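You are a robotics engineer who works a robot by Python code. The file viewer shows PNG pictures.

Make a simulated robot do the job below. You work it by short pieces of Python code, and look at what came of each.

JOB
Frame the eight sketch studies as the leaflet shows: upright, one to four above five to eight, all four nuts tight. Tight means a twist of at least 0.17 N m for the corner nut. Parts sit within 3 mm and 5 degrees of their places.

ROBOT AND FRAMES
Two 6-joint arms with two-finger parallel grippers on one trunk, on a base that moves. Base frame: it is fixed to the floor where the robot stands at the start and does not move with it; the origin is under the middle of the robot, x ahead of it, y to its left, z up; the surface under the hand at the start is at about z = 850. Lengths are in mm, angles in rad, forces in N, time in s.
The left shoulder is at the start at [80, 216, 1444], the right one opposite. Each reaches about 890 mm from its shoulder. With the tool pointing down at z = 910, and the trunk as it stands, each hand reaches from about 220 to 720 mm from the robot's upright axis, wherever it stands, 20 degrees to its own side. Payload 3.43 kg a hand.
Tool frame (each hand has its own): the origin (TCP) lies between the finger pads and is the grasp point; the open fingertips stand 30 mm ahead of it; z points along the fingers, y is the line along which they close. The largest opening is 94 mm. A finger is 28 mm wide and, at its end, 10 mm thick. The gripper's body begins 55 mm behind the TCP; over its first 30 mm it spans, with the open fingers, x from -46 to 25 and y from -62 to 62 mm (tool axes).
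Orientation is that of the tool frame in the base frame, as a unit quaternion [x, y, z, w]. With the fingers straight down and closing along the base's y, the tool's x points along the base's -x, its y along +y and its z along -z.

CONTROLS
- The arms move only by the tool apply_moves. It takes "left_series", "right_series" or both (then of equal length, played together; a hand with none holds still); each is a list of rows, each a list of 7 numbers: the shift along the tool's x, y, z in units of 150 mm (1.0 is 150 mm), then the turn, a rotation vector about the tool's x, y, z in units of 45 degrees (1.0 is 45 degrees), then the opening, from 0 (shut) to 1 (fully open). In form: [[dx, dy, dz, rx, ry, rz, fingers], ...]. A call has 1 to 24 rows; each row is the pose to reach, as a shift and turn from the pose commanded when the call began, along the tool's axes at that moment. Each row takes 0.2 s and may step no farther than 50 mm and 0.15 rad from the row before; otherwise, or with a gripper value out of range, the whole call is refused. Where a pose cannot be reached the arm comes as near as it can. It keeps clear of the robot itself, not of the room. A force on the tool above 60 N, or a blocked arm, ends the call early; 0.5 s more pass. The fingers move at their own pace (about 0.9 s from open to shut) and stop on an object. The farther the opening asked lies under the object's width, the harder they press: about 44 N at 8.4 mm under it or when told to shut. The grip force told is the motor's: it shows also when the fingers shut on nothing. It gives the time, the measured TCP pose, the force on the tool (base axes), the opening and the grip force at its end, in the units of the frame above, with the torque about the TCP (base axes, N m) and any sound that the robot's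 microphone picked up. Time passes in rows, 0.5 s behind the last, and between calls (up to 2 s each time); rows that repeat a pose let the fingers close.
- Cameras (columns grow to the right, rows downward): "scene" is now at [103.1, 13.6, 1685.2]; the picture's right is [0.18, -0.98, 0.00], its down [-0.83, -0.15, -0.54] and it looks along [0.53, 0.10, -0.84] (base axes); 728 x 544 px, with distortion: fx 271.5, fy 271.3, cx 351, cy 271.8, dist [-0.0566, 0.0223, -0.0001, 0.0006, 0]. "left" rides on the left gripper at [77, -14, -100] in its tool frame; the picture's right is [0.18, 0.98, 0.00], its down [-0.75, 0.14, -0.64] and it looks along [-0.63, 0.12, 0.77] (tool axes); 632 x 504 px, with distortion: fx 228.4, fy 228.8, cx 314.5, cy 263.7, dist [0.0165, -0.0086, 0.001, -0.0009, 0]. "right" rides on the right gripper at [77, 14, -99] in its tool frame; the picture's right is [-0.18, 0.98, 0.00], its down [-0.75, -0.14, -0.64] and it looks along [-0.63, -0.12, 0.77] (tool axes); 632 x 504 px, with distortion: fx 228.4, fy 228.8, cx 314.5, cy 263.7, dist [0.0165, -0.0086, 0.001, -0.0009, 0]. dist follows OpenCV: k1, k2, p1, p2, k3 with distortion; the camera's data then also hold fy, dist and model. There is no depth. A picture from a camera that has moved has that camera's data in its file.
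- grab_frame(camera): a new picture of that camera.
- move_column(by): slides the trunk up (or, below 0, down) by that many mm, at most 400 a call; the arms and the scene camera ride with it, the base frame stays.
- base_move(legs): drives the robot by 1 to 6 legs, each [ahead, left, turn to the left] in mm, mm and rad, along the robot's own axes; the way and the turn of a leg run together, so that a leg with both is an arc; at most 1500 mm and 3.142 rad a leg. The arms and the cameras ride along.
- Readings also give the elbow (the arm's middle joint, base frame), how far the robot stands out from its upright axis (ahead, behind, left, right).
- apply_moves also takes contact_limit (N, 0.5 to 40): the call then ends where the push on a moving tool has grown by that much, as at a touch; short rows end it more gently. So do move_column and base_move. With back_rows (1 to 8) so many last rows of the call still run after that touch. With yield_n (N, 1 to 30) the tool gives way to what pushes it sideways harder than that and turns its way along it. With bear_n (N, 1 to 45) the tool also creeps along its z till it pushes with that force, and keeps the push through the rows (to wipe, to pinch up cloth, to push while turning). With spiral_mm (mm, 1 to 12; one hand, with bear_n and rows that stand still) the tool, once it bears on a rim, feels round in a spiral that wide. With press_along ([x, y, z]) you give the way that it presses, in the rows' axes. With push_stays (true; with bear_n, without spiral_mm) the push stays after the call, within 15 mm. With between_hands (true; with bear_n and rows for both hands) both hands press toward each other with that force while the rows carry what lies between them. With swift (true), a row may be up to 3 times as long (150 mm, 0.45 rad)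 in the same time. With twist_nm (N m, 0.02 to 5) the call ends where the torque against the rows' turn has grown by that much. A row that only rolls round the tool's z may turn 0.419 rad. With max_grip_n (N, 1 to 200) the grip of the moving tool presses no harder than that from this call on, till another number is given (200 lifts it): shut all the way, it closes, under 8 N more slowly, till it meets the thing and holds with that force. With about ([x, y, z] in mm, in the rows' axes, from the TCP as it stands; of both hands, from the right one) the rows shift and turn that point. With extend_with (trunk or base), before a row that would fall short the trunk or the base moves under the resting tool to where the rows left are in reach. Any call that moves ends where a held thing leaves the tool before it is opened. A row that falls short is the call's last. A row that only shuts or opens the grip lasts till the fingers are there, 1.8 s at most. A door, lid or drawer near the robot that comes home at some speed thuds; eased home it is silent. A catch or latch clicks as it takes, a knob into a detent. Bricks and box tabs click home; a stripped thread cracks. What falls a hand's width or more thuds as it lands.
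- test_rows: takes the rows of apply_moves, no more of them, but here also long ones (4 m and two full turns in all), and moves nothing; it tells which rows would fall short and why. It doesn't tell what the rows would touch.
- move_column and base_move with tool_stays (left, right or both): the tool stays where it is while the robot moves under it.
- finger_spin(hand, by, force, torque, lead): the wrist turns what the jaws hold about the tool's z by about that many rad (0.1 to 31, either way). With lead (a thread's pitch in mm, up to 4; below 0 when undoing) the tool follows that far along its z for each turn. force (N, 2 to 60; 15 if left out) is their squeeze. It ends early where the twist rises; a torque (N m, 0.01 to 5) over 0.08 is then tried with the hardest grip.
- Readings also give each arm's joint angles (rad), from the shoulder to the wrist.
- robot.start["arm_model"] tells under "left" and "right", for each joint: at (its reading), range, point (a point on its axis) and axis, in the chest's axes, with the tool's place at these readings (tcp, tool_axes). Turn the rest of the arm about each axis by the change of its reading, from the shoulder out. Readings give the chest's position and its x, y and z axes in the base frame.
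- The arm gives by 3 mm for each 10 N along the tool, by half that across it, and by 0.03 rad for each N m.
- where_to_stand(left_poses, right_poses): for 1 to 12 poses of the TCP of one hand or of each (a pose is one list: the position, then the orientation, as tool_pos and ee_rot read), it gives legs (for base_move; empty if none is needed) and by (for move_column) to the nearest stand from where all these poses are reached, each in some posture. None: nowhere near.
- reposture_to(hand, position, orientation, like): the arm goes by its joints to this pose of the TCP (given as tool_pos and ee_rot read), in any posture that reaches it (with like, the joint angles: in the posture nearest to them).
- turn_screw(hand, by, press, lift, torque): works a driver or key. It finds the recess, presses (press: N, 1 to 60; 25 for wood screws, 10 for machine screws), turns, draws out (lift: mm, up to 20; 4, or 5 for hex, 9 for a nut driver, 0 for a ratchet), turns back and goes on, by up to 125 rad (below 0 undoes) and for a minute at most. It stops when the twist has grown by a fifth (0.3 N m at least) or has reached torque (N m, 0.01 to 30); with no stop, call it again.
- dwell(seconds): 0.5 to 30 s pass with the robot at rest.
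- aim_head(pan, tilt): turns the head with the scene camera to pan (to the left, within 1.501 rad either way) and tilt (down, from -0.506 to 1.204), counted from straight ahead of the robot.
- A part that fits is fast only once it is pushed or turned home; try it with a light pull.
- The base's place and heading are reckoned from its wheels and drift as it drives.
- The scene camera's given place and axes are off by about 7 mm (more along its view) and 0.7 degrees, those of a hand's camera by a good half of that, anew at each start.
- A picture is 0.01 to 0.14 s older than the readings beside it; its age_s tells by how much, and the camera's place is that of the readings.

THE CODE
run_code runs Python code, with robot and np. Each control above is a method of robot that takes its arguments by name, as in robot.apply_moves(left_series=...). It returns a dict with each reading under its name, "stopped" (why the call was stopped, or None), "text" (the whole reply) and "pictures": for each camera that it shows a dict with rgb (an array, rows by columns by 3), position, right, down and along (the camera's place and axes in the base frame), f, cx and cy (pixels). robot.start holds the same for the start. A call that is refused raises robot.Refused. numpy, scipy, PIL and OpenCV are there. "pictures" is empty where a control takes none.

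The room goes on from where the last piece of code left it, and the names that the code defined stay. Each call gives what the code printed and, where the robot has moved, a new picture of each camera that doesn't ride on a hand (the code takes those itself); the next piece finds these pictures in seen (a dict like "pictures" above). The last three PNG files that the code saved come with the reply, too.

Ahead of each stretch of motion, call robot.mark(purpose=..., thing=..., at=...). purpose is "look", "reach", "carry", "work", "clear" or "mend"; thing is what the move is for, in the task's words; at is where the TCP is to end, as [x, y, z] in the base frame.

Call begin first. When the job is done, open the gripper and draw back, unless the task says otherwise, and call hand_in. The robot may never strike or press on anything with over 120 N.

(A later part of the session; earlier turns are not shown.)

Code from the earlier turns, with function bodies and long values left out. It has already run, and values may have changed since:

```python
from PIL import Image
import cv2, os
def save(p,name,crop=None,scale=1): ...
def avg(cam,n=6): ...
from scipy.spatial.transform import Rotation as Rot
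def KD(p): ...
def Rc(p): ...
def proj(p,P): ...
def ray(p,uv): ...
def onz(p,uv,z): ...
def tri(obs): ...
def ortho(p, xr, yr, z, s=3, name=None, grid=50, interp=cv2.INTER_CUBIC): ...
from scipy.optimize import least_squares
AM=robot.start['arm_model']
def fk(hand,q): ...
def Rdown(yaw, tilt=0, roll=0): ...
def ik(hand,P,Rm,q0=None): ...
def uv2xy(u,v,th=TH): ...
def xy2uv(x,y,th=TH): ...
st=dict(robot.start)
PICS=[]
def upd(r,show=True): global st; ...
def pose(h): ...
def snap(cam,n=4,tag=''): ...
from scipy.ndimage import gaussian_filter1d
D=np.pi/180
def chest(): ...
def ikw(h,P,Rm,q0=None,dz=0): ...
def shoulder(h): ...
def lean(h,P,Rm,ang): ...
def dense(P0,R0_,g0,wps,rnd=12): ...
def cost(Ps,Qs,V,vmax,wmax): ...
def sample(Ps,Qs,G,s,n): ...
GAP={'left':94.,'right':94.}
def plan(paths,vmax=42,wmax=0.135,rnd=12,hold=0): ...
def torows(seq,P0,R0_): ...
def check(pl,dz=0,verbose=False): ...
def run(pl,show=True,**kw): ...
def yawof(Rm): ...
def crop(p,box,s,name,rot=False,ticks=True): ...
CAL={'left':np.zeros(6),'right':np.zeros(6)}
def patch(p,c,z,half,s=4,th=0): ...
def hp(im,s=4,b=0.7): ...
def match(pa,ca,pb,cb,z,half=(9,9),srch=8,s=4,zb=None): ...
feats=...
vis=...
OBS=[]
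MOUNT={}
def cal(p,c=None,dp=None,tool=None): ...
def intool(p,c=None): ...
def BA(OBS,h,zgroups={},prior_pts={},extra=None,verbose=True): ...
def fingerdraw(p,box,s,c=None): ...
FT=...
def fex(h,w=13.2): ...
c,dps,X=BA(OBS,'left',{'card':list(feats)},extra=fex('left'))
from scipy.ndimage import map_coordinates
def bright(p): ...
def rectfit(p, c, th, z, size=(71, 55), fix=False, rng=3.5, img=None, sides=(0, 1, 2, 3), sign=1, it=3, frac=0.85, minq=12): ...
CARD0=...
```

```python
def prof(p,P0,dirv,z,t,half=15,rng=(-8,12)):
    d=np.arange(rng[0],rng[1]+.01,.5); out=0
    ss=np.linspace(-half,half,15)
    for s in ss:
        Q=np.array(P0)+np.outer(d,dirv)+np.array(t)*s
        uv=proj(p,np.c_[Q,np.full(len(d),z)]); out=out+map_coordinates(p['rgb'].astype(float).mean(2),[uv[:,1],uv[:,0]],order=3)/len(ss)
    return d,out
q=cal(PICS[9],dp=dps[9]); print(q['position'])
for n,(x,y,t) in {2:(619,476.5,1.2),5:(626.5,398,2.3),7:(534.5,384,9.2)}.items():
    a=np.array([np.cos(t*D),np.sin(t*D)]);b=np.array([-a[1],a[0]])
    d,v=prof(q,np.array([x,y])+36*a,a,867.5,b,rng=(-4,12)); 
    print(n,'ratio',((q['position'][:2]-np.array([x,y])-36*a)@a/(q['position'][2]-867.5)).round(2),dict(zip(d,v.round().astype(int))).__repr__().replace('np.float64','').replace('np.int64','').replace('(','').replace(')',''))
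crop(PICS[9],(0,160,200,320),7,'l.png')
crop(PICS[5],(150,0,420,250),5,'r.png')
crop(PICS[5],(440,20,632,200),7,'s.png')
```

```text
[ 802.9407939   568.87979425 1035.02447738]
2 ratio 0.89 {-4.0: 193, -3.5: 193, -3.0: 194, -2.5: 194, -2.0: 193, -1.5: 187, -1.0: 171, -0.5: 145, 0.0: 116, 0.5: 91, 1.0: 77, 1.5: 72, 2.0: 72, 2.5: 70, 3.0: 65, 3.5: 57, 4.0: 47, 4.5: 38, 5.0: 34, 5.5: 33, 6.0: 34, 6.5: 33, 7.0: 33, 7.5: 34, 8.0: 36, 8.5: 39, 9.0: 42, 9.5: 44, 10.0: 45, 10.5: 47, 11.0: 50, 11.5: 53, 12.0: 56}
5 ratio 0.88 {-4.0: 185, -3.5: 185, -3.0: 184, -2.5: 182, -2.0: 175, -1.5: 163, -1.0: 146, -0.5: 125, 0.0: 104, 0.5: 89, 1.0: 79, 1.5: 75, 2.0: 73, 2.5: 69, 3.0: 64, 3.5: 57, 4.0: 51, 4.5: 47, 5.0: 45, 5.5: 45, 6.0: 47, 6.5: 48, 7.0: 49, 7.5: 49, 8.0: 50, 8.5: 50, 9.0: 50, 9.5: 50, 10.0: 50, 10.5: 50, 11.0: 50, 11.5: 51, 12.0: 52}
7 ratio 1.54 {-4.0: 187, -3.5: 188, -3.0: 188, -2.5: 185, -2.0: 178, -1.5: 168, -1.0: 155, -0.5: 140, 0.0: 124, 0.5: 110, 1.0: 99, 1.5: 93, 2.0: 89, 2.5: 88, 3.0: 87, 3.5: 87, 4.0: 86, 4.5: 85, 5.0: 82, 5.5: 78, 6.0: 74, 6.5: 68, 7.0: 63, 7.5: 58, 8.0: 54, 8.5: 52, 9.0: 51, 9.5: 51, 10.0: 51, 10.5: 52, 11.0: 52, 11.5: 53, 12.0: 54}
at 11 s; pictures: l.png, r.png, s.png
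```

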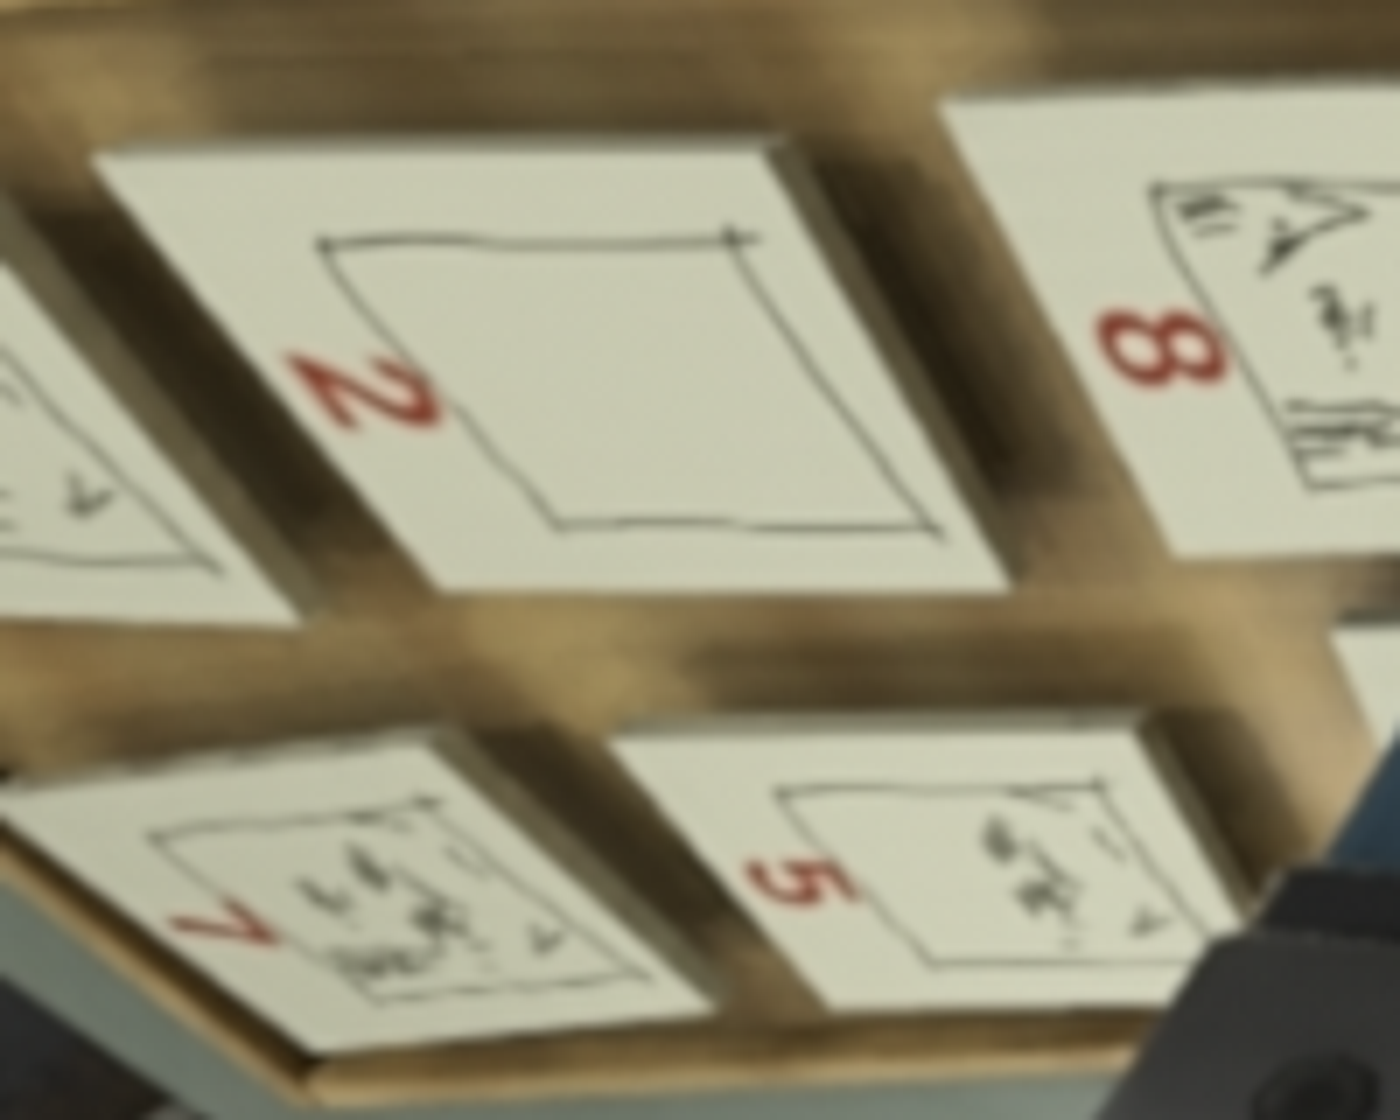

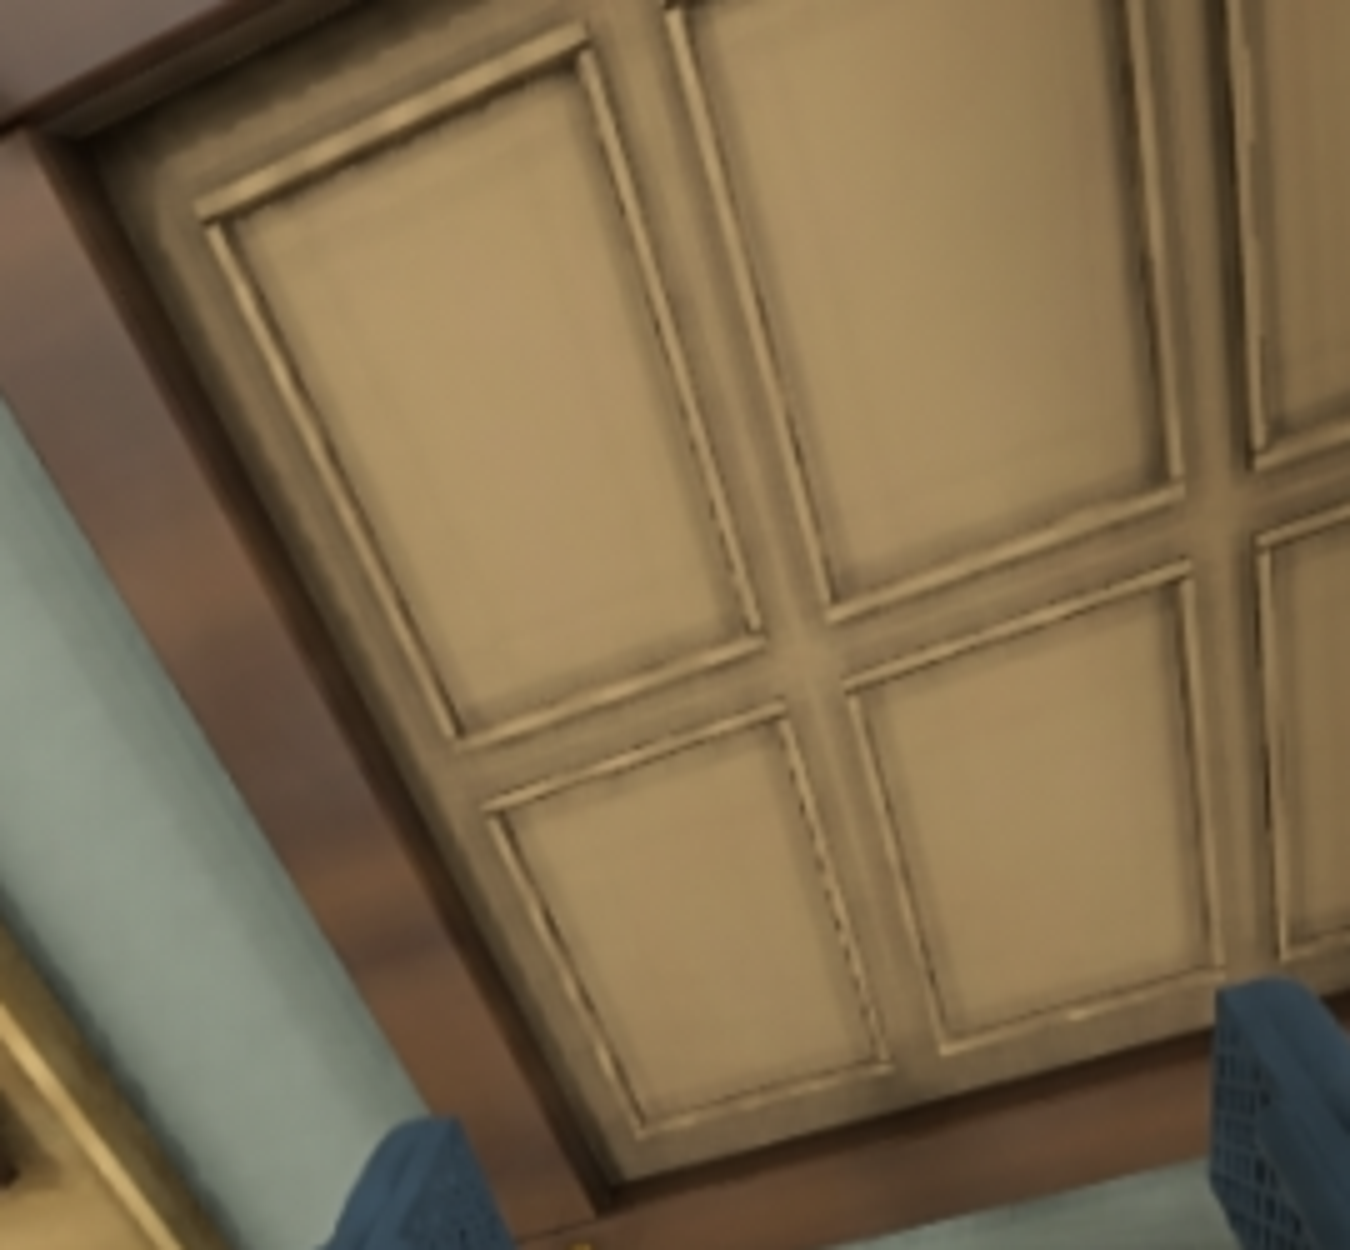

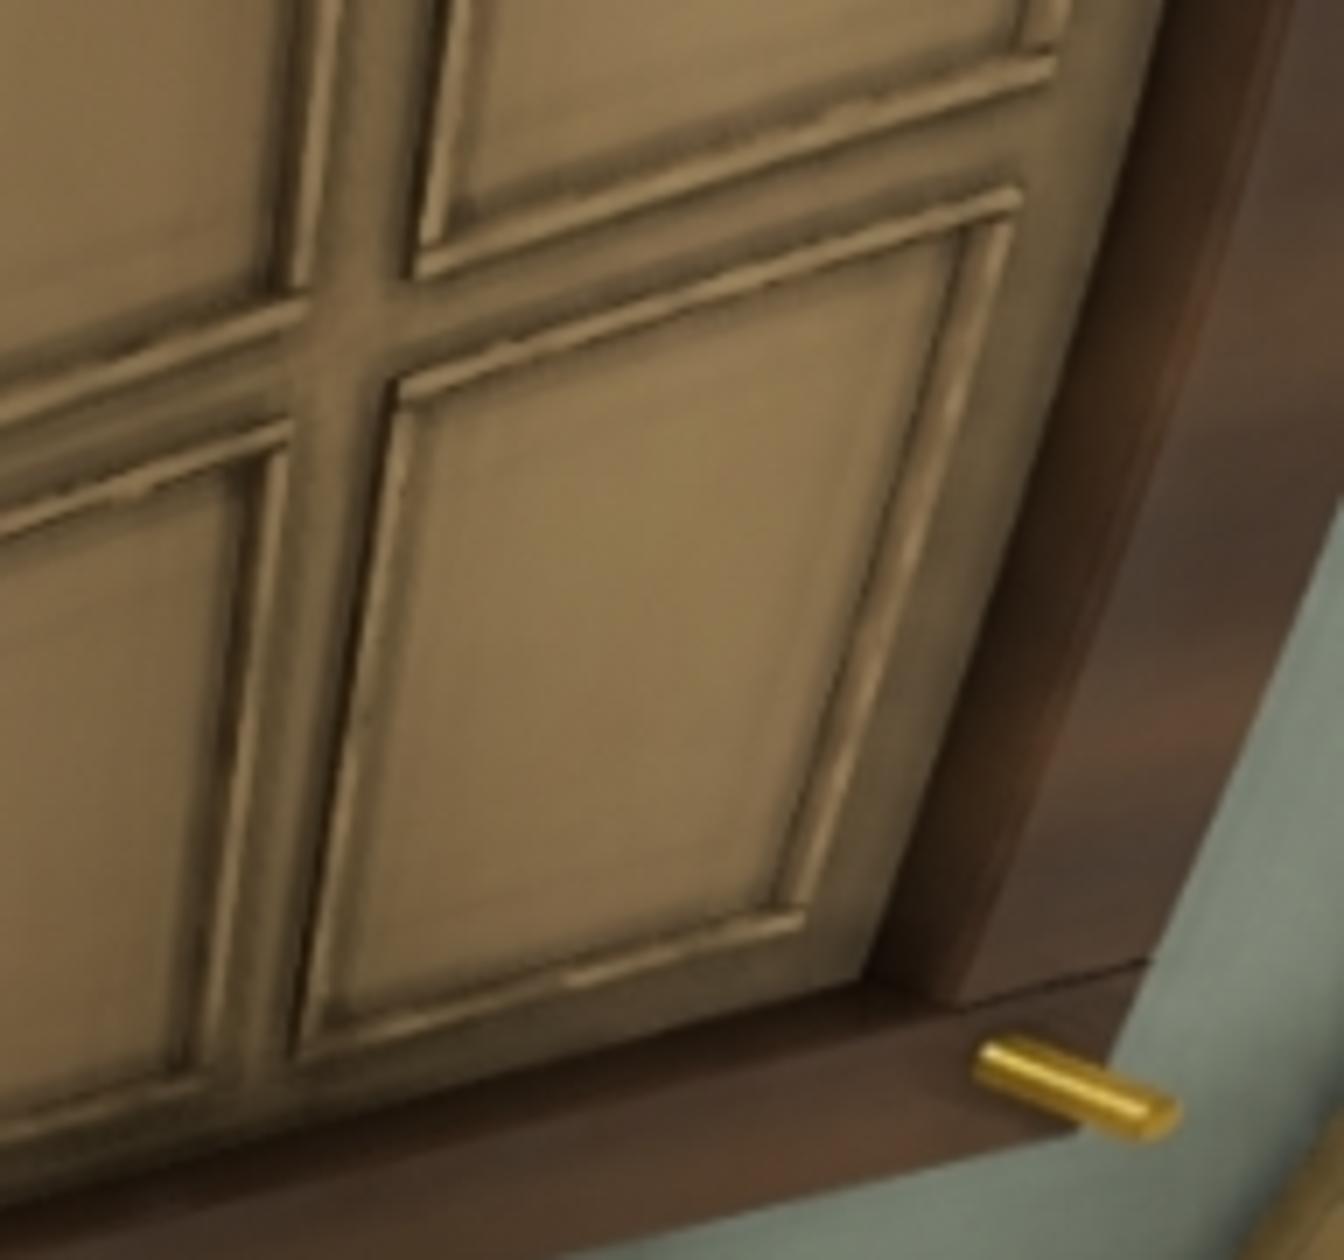

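```python
def cardfit(p,c,th,z=867.5,sides=(0,1,2,3),rng=3.5):
    q=cal(p)
    for _ in range(2):
        r,k=rectfit(q,c,th,z,size=(71.8,55.8),rng=rng,sides=sides); c,th=r[:2],r[2]
        if min(k)>=8 and abs(r[4]-55.8)<3 and abs(r[3]-71.8)<3:
            sc=(71.8+55.8)/(r[3]+r[4]); cp=q['position']; z=cp[2]-(cp[2]-z)*sc; c=cp[:2]+(c-cp[:2])*sc
    return np.r_[c,z],th,r[3:],k
c,th,sz,k=cardfit(PICS[9],(803,489),-99*D); print(c,th/D,sz,k)
tp=np.array([c[0],c[1],c[2]-3.4+30])
pl=plan({'left':[(tp,Rdown(th),70,.4)]})
pl['left']+=[(tp,Rdown(th),70)]
if check(pl):
    robot.mark(purpose='reach',thing='sketch study 1',at=tp.tolist())
    run(pl)
    L=snap('left',tag='at1')
    print(cardfit(L,c[:2],th))
    Image.fromarray(fingerdraw(L,(200,140,430,310),6)).save('l.png')
```

```text
[802.50268537 487.64974148 867.43812709] -98.99323607364184 [71.89356392 55.70640316] [21, 21, 21, 21]
left 5 rows; max ik err 0.0 at 2 qmin [ 0.17  0.87  0.    0.51 -0.   -1.57 -2.05] qmax [ 0.18  0.91  0.    0.7   0.   -1.42 -2.05] maxstep 0.08
left [802.  487.7 893.8] [0.762 0.648 0.001 0.002] F [-0.6, 0.2, -0.3] T [-0.01, -0.01, -0.01] gap 69.9 grip 0.1
right [ 691.4 -331.6  950.3] [-0.082  0.963  0.021  0.256] F [0.3, -1.0, 0.2] T [0.0, 0.0, -0.02] gap 94.0 grip 0.2
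t 12.4 stopped None base [172.3, 66.7, 0.147] chest z 1375.7
pic 12 left at1
(array([802.64918542, 488.40884229, 866.58750938]), np.float64(-1.7253997288856147), array([71.8888017 , 55.70589171]), [21, 21, 21, 21])
at 12 s; pictures: scene, l.png
```

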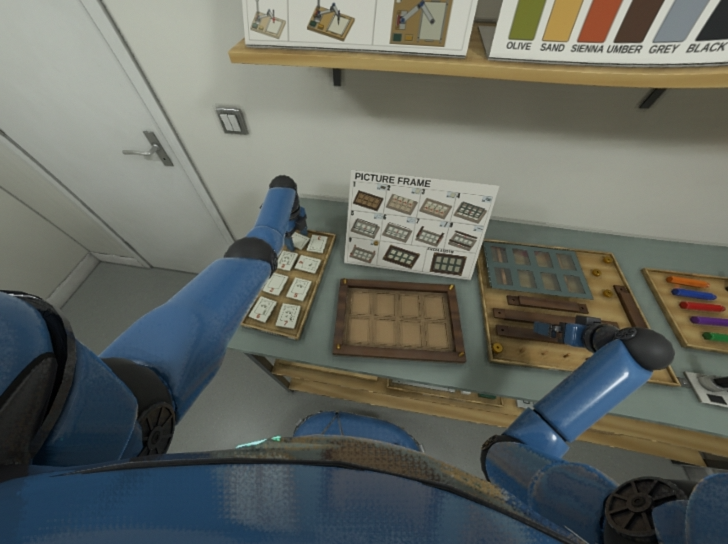

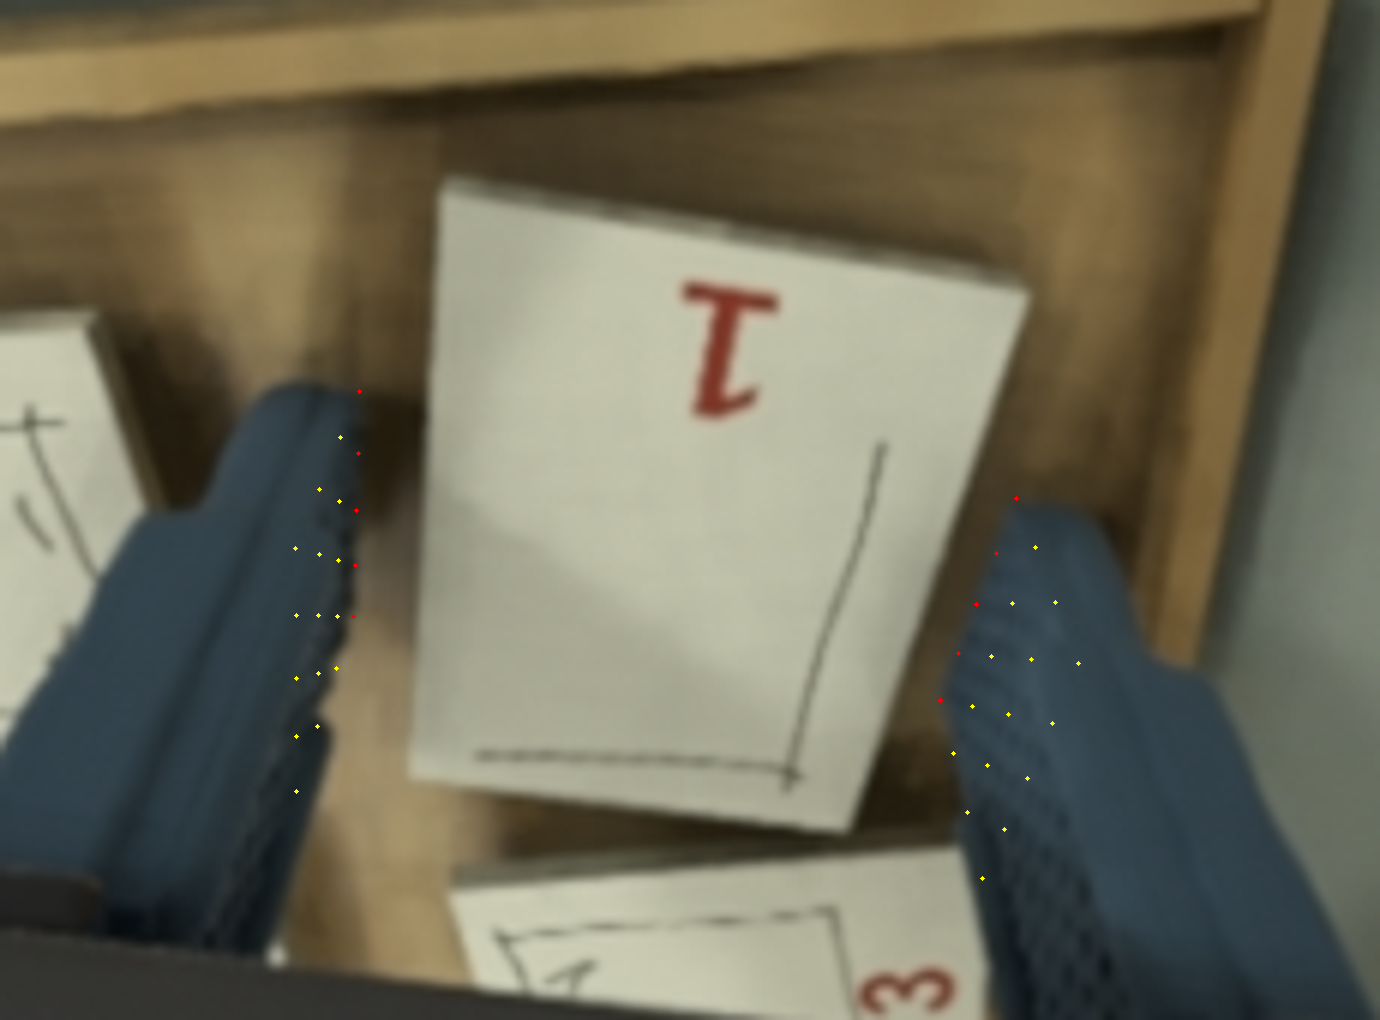

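```python
Image.fromarray(fingerdraw(PICS[10],(180,185,450,310),5)).save('l.png')
# frame model: centre, angle th of its "up" axis; a = up, b = left
def pocket(n,F,pitch=(92,76)):
    i=(n-1)//4;j=(n-1)%4; a=np.array([np.cos(F[2]),np.sin(F[2])]);b=np.array([-a[1],a[0]])
    return F[:2]+a*(0.5-i)*pitch[0]+b*(1.5-j)*pitch[1]
def ridges(q,F,z,G=(92,76,77,61),ns=range(1,9),rng=3,free=False,mask=None,it=3):
    img=q['rgb'].astype(float); gray=img.mean(2); x=np.r_[F[:3],G]
    for _ in range(it):
        a=np.array([np.cos(x[2]),np.sin(x[2])]);b=np.array([-a[1],a[0]]);E=[]
        for n in ns:
            c=pocket(n,x,x[3:5])
            for k,(nn,t,hn,ht) in enumerate(((a,b,x[5]/2,x[6]/2),(-a,b,x[5]/2,x[6]/2),(b,a,x[6]/2,x[5]/2),(-b,a,x[6]/2,x[5]/2))):
                for s in np.linspace(-.8,.8,9)*ht:
                    d=np.arange(-rng-3,rng+3.01,.1);Q=c+nn*(hn+d[:,None])+t*s; v=0; bad=False
                    for o in (-2,-1,0,1,2):
                        uv=proj(q,np.c_[Q+t*o,np.full(len(d),z)])
                        if np.isnan(uv).any() or uv.min()<1 or uv[:,0].max()>630 or uv[:,1].max()>502: bad=True;break
                        v=v+map_coordinates(gray,[uv[:,1],uv[:,0]],order=1)/5
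                    if bad: continue
                    col=img[uv[::10,1].round().astype(int),uv[::10,0].round().astype(int)]
                    if (col[:,0]<1.2*col[:,2]).any() or (col[:,2]>150).any(): continue
                    g=gaussian_filter1d(v,5,mode='nearest')-gaussian_filter1d(v,14,mode='nearest'); m=abs(d)<=rng; j=np.where(m,g,-99).argmax()
                    if g[j]>2 and abs(d[j])<rng-.15: E.append((n,k,c+nn*(hn+d[j])+t*s))
        N_=np.array([e[0] for e in E]);ks=np.array([e[1] for e in E]);Q=np.array([e[2] for e in E])
        def f(y):
            a=np.array([np.cos(y[2]),np.sin(y[2])]);b=np.array([-a[1],a[0]]);N=np.array([a,-a,b,-b])[ks]
            C=np.array([pocket(n,y,y[3:5]) for n in range(1,9)])[N_-1]
            if free=='scale': pr=np.r_[(y[3:]/np.array(G)-y[4]/G[1])*3000,(y[4]-G[1])*.3]
            else: pr=(y[3:]-G)*(.05 if free else 100)
            return np.r_[((Q-C)*N).sum(1)-np.where(ks<2,y[5],y[6])/2,pr]
        s=least_squares(f,x,loss='soft_l1',f_scale=.25);x=s.x; rng=max(1.5,rng*.7)
    r=s.fun[:len(E)]
    return x,len(E),np.median(abs(r))
q=cal(PICS[5]); F=np.array([645,87,15.5*D])
x,n,e=ridges(q,F,859,rng=5,free=True,it=5); print(x.round(2),x[2]/D,n,e)
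def drawframe(q,F,z,name,half=(125,190),s=4,G=(92,76,77,61),off=(0,0)):
    a=np.array([np.cos(F[2]),np.sin(F[2])]);b=np.array([-a[1],a[0]]);c0=F[:2]+a*off[0]+b*off[1]
    im=patch(q,c0,z,half,s,F[2]).copy()
    for n in range(1,9):
        c=pocket(n,F,G[:2])-c0
        for sa in (-1,1):
            for sb in (-1,1):
                cv2.drawMarker(im,(int(round((half[1]-(c@b+sb*G[3]/2))*s)),int(round((half[0]-(c@a+sa*G[2]/2))*s))),(255,0,0),cv2.MARKER_CROSS,9,1)
    if name: Image.fromarray(im).save(name)
    return im
drawframe(q,x,859,'r.png',G=x[3:],half=(135,195));
```

```text
[6.4436e+02 8.7330e+01 2.6000e-01 8.8280e+01 7.5320e+01 7.7000e+01
 6.2010e+01] 14.887843453333012 176 0.09974361417511268
at 12 s; pictures: l.png, r.png
```

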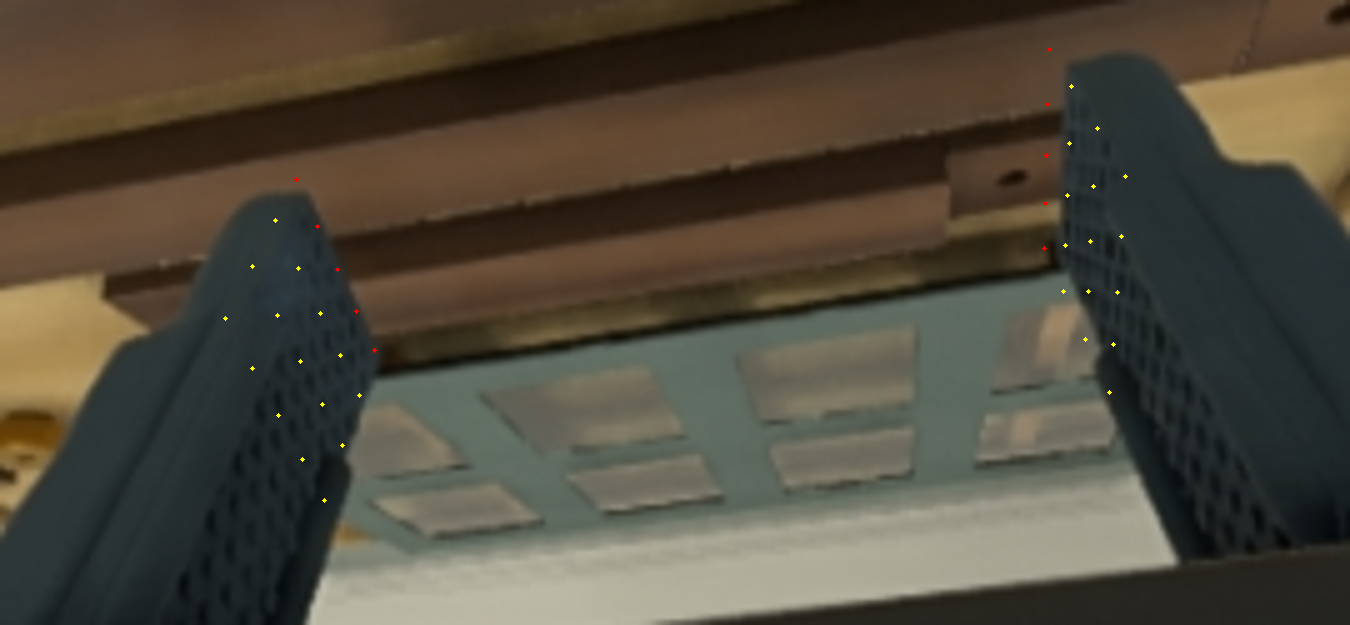

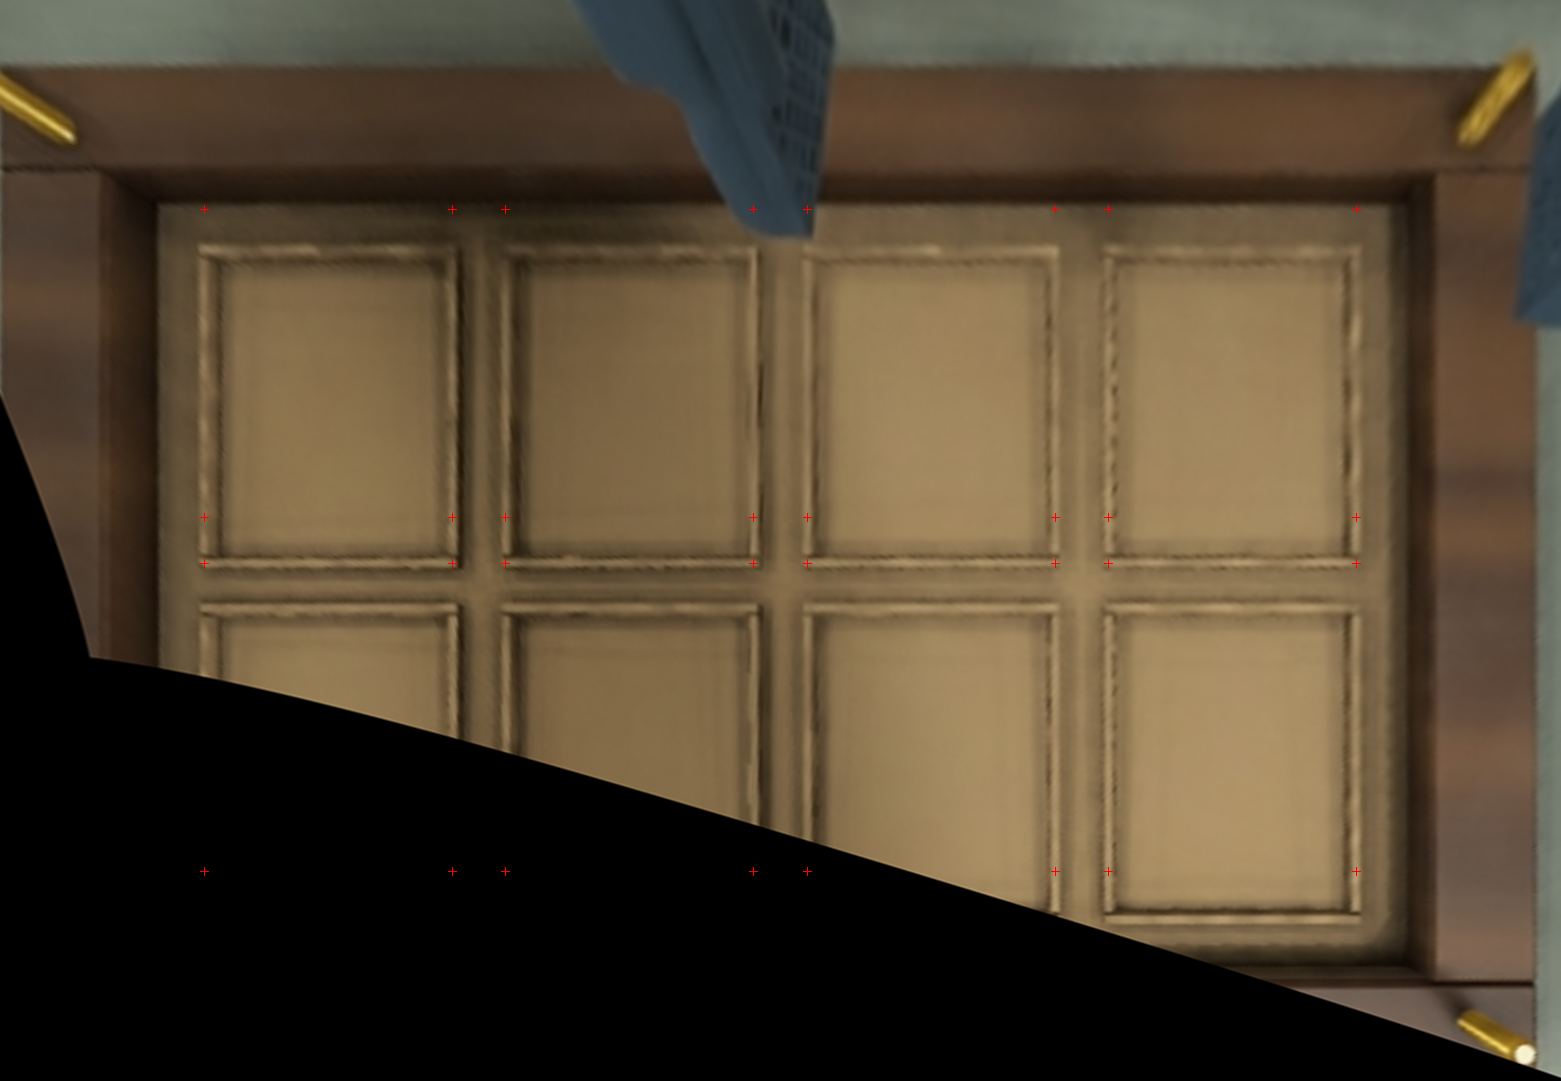

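```python
FT['right']=[(10,-1,1,(241.3,223.5)),(10,-1,-1,(255.1,256.1)),(10,1,1,(392.7,197.1)),(10,1,-1,(391.3,234.9))]
s=least_squares(lambda c:np.r_[c[:3]/3,c[3:]/.005,fex('right')(c)],np.zeros(6)); CAL['right']=s.x; print(s.x.round(4),s.fun[6:].round(1))
q=cal(PICS[5]); F=np.array([634,86,14.9*D])
x,n,e=ridges(q,F,859,G=(89,75.3,78,62),rng=4,free=True,it=4); print(x.round(2),x[2]/D,n,e)
F=x[:3]; GEO=x[3:].copy()
for n in range(1,9): print(n,pocket(n,F,GEO[:2]).round(1))
# stud and wall heights from vertical edges
q=cal(PICS[5])
def height(q,uv_low,uv_high,zlow):
    P=onz(q,uv_low,zlow)[0]; s=least_squares(lambda z:proj(q,[P[0],P[1],z[0]])-uv_high,[zlow+15]); return P.round(1),s.x[0].round(1),s.fun.round(1)
px=lambda box,s,x,y:np.array([box[0]+x/s-.5,box[1]+y/s-.5])
b=(440,20,632,200)
print('wall',height(q,px(b,7,862,979),px(b,7,957,1007),856))
print('stud',height(q,px(b,7,992,1060),px(b,7,1160,1120),872))
print('stud from left cam',onz(cal(PICS[4]),[[150/2-.5-3,381/2-.5+1]],872))
```

```text
[ 3.3030e-01 -1.4375e+00  1.9067e+00 -3.0000e-04  9.0000e-04  3.0000e-04] [-0.6 -0.2  0.8 -0.4 -0.2  0.3  0.1  0.1]
[6.3297e+02 8.2470e+01 2.6000e-01 8.8510e+01 7.4720e+01 7.7310e+01
 6.1530e+01] 14.873462270664147 235 0.09779251893523977
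1 [647.  202.2]
2 [666.1 129.9]
3 [685.3  57.7]
4 [704.5 -14.5]
5 [561.4 179.4]
6 [580.6 107.2]
7 [599.8  35. ]
8 [619.  -37.2]
wall (array([685.7, 259.3, 856. ]), np.float64(871.3), array([-0.3,  0.9]))
stud (array([691.9, 268. , 872. ]), np.float64(896.1), array([-0.3,  0.8]))
stud from left cam [[692.44894271 267.26512791 872.        ]]
at 12 s; pictures: none, as the robot has not moved
```

```python
Sx=PICS[11]
bl,br=onz(Sx,[[343.8,262.5],[470.5,279.5]],852); W=np.linalg.norm(bl-br)
for z in (1080,1100,1120,1140,1160):
    tl,tr=onz(Sx,[[351,169.7],[499,185.5]],z); print(z,tl.round(),tr.round(),np.linalg.norm(tl-tr).round())
print(bl.round(),br.round(),W.round())
def autolean(pl,margin=0.012):
    # tip the tool outward just enough where the wrist's bend would pass its limit
    for h,seq in pl.items():
        need=[];q=np.array(st[h+'_joint angles'])
        old=[list(r) for r in AM[h]['range']]; AM[h]['range'][5]=[-2.6,2.6]
        for P,Rm,g in seq:
            q,e=ikw(h,P,Rm,q); need.append(max(0,-q[5]-2.007+margin))
        AM[h]['range']=old
        need=np.array(need)*1.05
        if need.max()>0:
            sm=need.copy()
            for i in range(len(need)): sm[i]=max(need[j]-0.025*abs(i-j) for j in range(len(need)))
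            sm[-1]=need[-1]
            print(h,'lean deg',(sm/D).round(1))
            pl[h]=[(P,lean(h,P,Rm,a),g) for (P,Rm,g),a in zip(seq,sm)]
    return pl
P,Rm=pose('left')
pk=pocket(1,F,GEO[:2])
pl=autolean(plan({'left':[((P[0],P[1],935),Rm,52.5),((690,400,942),Rdown(-45*D)),((640,262,942),Rdown(5*D)),((*pk,930),Rdown(F[2])),((*pk,912),Rdown(F[2]))]}))
check(pl,verbose=True)
```

```text
1080 [ 953.  330. 1080.] [1033. -114. 1080.] 452.0
1100 [ 927.  322. 1100.] [1005. -107. 1100.] 435.0
1120 [ 902.  313. 1120.] [ 976.  -99. 1120.] 418.0
1140 [ 877.  304. 1140.] [ 948.  -91. 1140.] 402.0
1160 [ 851.  295. 1160.] [ 920.  -83. 1160.] 385.0
[760. 290. 852.] [ 833. -130.  852.] 426.0
left lean deg [0.  0.  0.  0.  0.  0.  0.  0.  0.  0.  0.5 1.3 2.  2.5 3.  2.4 1.  0. ]
left 18 rows; max ik err 0.0 at 12 qmin [-0.35  0.23  0.    0.65  0.   -2.   -2.06] qmax [ 0.18  0.87  0.    1.83  0.   -1.52  0.46] maxstep 0.2
    [802. 488. 913.] [ 0.18  0.87  0.    0.65  0.   -1.52 -2.06] 0.0
    [793. 481. 935.] [ 0.17  0.8   0.    0.86  0.   -1.65 -1.97] 0.0
    [778. 469. 937.] [ 0.16  0.72  0.    1.    0.   -1.72 -1.84] 0.0
    [763. 457. 937.] [ 0.15  0.66  0.    1.12  0.   -1.78 -1.7 ] 0.0
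    [747. 445. 938.] [ 0.14  0.6   0.    1.23  0.   -1.83 -1.55] 0.0
    [732. 433. 939.] [ 0.12  0.55  0.    1.33  0.   -1.87 -1.41] 0.0
    [717. 421. 940.] [ 0.11  0.49  0.    1.42  0.   -1.91 -1.27] 0.0
    [702. 409. 941.] [ 0.09  0.45  0.    1.5   0.   -1.94 -1.13] 0.0
    [689. 395. 942.] [ 0.07  0.4   0.    1.57  0.   -1.97 -0.98] 0.0
    [681. 376. 942.] [ 0.03  0.37  0.    1.62  0.   -1.99 -0.81] 0.0
    [674. 355. 942.] [-0.01  0.34  0.    1.67  0.   -2.   -0.64] 0.0
    [666. 335. 942.] [-0.05  0.31  0.    1.72  0.   -2.   -0.47] 0.0
    [659. 315. 942.] [-0.09  0.28  0.    1.76  0.   -2.   -0.3 ] 0.0
    [652. 295. 942.] [-0.14  0.25  0.    1.8   0.   -2.   -0.13] 0.0
    [644. 274. 942.] [-0.19  0.23  0.    1.83  0.   -2.    0.05] 0.0
    [642. 245. 938.] [-0.26  0.23  0.    1.81  0.   -2.    0.24] 0.0
    [646. 210. 929.] [-0.33  0.26  0.    1.74  0.   -1.98  0.42] 0.0
    [647. 202. 912.] [-0.35  0.26  0.    1.68  0.   -1.94  0.46] 0.0
at 12 s; pictures: none, as the robot has not moved
```

```python
def grip(h,g,dP=(0,0,0),hold=0,**kw):
    P,Rm=pose(h); seq=[]
    if np.any(dP): seq.append((P+np.array(dP),Rm,GAP[h]))
    seq+=[(P+np.array(dP),Rm,g)]*(1+hold)
    return run({h:seq},**kw)
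def heldcard(p,c=(0,0),th=np.pi,zt=26.7):
    # the held card in a level frame that rides with the tool (x forward of camera, z up, TCP at 0)
    q=dict(p); q['tool']=(np.zeros(3),Rdown(0)); return cardfit(q,c,0,z=-zt)
robot.mark(purpose='reach',thing='sketch study 1',at=[802.5,488,893.3])
grip('left',52.5,(0.5,0.3,-0.5))
L=snap('left',tag='grip1'); print(heldcard(L))
if 53<st['left_finger_gap']<57 and st['left_grip_force']>8:
    P,Rm=pose('left')
    pl=autolean(plan({'left':[((P[0],P[1],935),Rm,52.5,.6),((690,400,942),Rdown(-45*D)),((640,262,942),Rdown(5*D)),((*pk,930),Rdown(F[2])),((*pk,912),Rdown(F[2]),None,.6)]}))
    robot.mark(purpose='carry',thing='sketch study 1',at=[*pk,889])
    run(pl)
    L=snap('left',tag='over p1'); print(heldcard(L))
save(L,'l.png',None,2)
```

```text
left [803.2 486.8 895.8] [0.762 0.648 0.002 0.002] F [1.3, 0.2, -0.2] T [0.01, -0.02, 0.01] gap 55.3 grip 12.7
right [ 691.3 -331.6  950.3] [-0.082  0.963  0.021  0.256] F [-0.6, -0.4, -0.7] T [-0.03, 0.03, 0.01] gap 94.0 grip 0.1
t 13.7 stopped None base [172.3, 66.7, 0.147] chest z 1375.7
pic 13 left grip1
(array([  0.78440578,   0.12733803, -27.14342412]), np.float64(-0.0030412004725383665), array([71.92753215, 55.67110945]), [21, 18, 21, 17])
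left lean deg [0.  0.  0.  0.  0.  0.  0.  0.  0.  0.  0.5 1.3 2.  2.6 3.1 2.1 0.7 0. ]
left [646.6 204.6 911.4] [-0.131  0.991 -0.001  0.   ] F [-0.8, 0.0, -0.1] T [-0.03, 0.01, 0.01] gap 55.3 grip 12.0
right [ 691.1 -331.2  950.6] [-0.082  0.963  0.021  0.256] F [-1.4, 0.7, 0.7] T [0.0, 0.0, -0.02] gap 94.0 grip 0.0
t 17.7 stopped None base [172.3, 66.7, 0.147] chest z 1375.7
pic 14 left over p1
(array([ -0.38400003,   0.09170227, -26.14033439]), np.float64(-0.0008176658684988968), array([72.39357281, 55.20142955]), [21, 20, 21, 18])
at 18 s; pictures: scene, l.png
```

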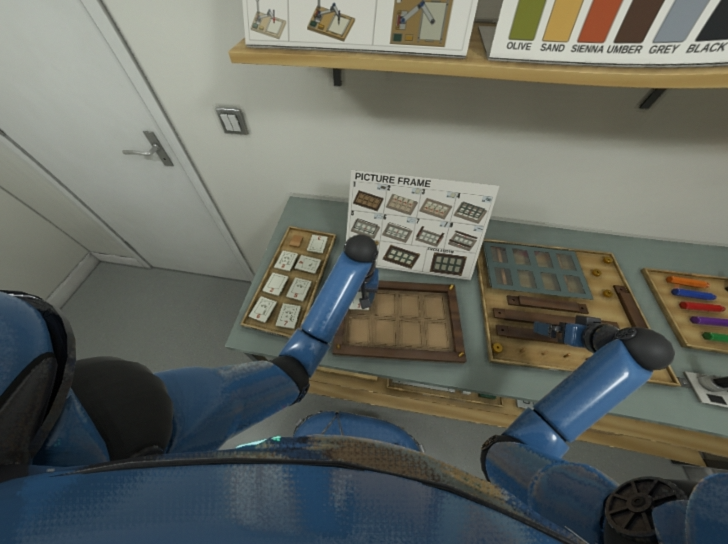

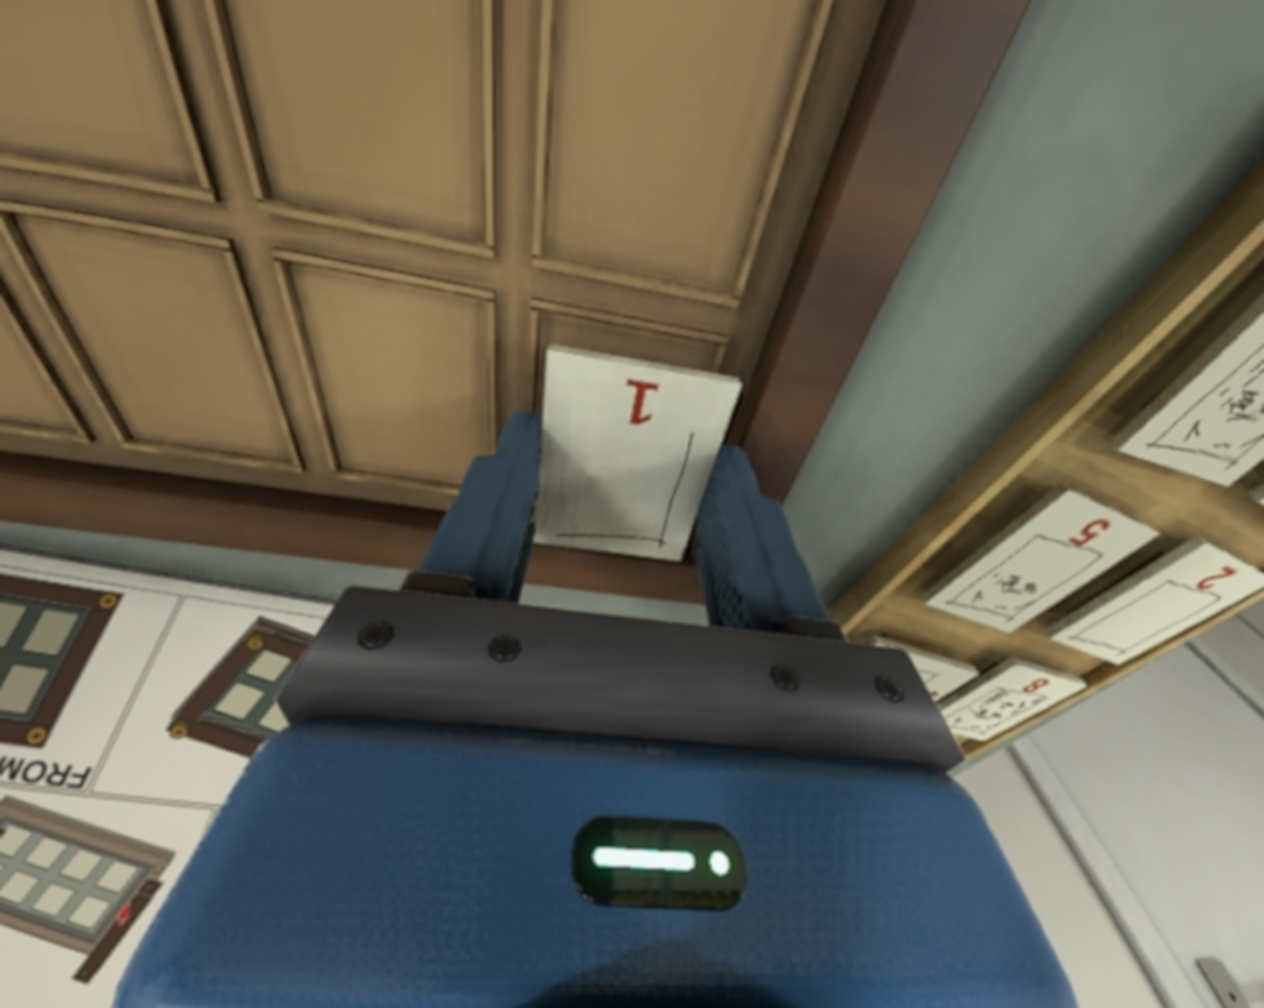

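```python
def tool0(p): q=dict(p); q['tool']=(np.zeros(3),Rdown(0)); return cal(q)
for c in ((-25,0),(25,-15)): print(match(tool0(PICS[13]),c,tool0(PICS[14]),c,-27))
q=cal(PICS[14])
for z in (857,859,861):
    x,n,e=ridges(q,F,z,G=GEO,rng=4,free=True,it=4,ns=(1,2,3,5,6,7)); print(z,x.round(2),round(x[2]/D,2),n,round(e,3),pocket(1,x,x[3:5]).round(1))
q5=cal(PICS[5])
for z in (857,859,861):
    x5,n,e=ridges(q5,F,z,G=GEO,rng=4,free=True,it=4); print('right',z,x5.round(2),round(x5[2]/D,2),n,round(e,3),pocket(1,x5,x5[3:5]).round(1))
x,n,e=ridges(q,F,859,G=GEO,rng=4,free=True,it=4,ns=(1,2,3,5,6,7))
drawframe(q,x,859,'l.png',G=x[3:],half=(110,130),s=5,off=(10,60));
crop(PICS[14],(230,150,400,310),7,'r.png');
```

```text
(array([-2.49816724e+01,  4.36464977e-03]), np.float32(0.9967601))
(array([ 25.00320326, -14.83764106]), np.float32(0.96561265))
857 [6.3436e+02 7.9880e+01 2.6000e-01 8.9120e+01 7.5120e+01 7.7860e+01
 6.1900e+01] 14.94 129 0.02 [648.4 200.2]
859 [6.3355e+02 8.1050e+01 2.6000e-01 8.7980e+01 7.4150e+01 7.6860e+01
 6.1100e+01] 14.95 129 0.02 [647.4 199.9]
861 [6.3275e+02 8.2220e+01 2.6000e-01 8.6820e+01 7.3180e+01 7.5850e+01
 6.0300e+01] 14.94 129 0.021 [646.4 199.5]
right 857 [6.3316e+02 8.3030e+01 2.6000e-01 8.9250e+01 7.5340e+01 7.7960e+01
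 6.2050e+01] 14.87 235 0.097 [647.3 203.7]
right 859 [6.3297e+02 8.2470e+01 2.6000e-01 8.8510e+01 7.4720e+01 7.7310e+01
 6.1530e+01] 14.87 235 0.096 [647.  202.1]
right 861 [6.3278e+02 8.1910e+01 2.6000e-01 8.7760e+01 7.4090e+01 7.6660e+01
 6.1010e+01] 14.87 235 0.094 [646.7 200.6]
at 18 s; pictures: l.png, r.png
```

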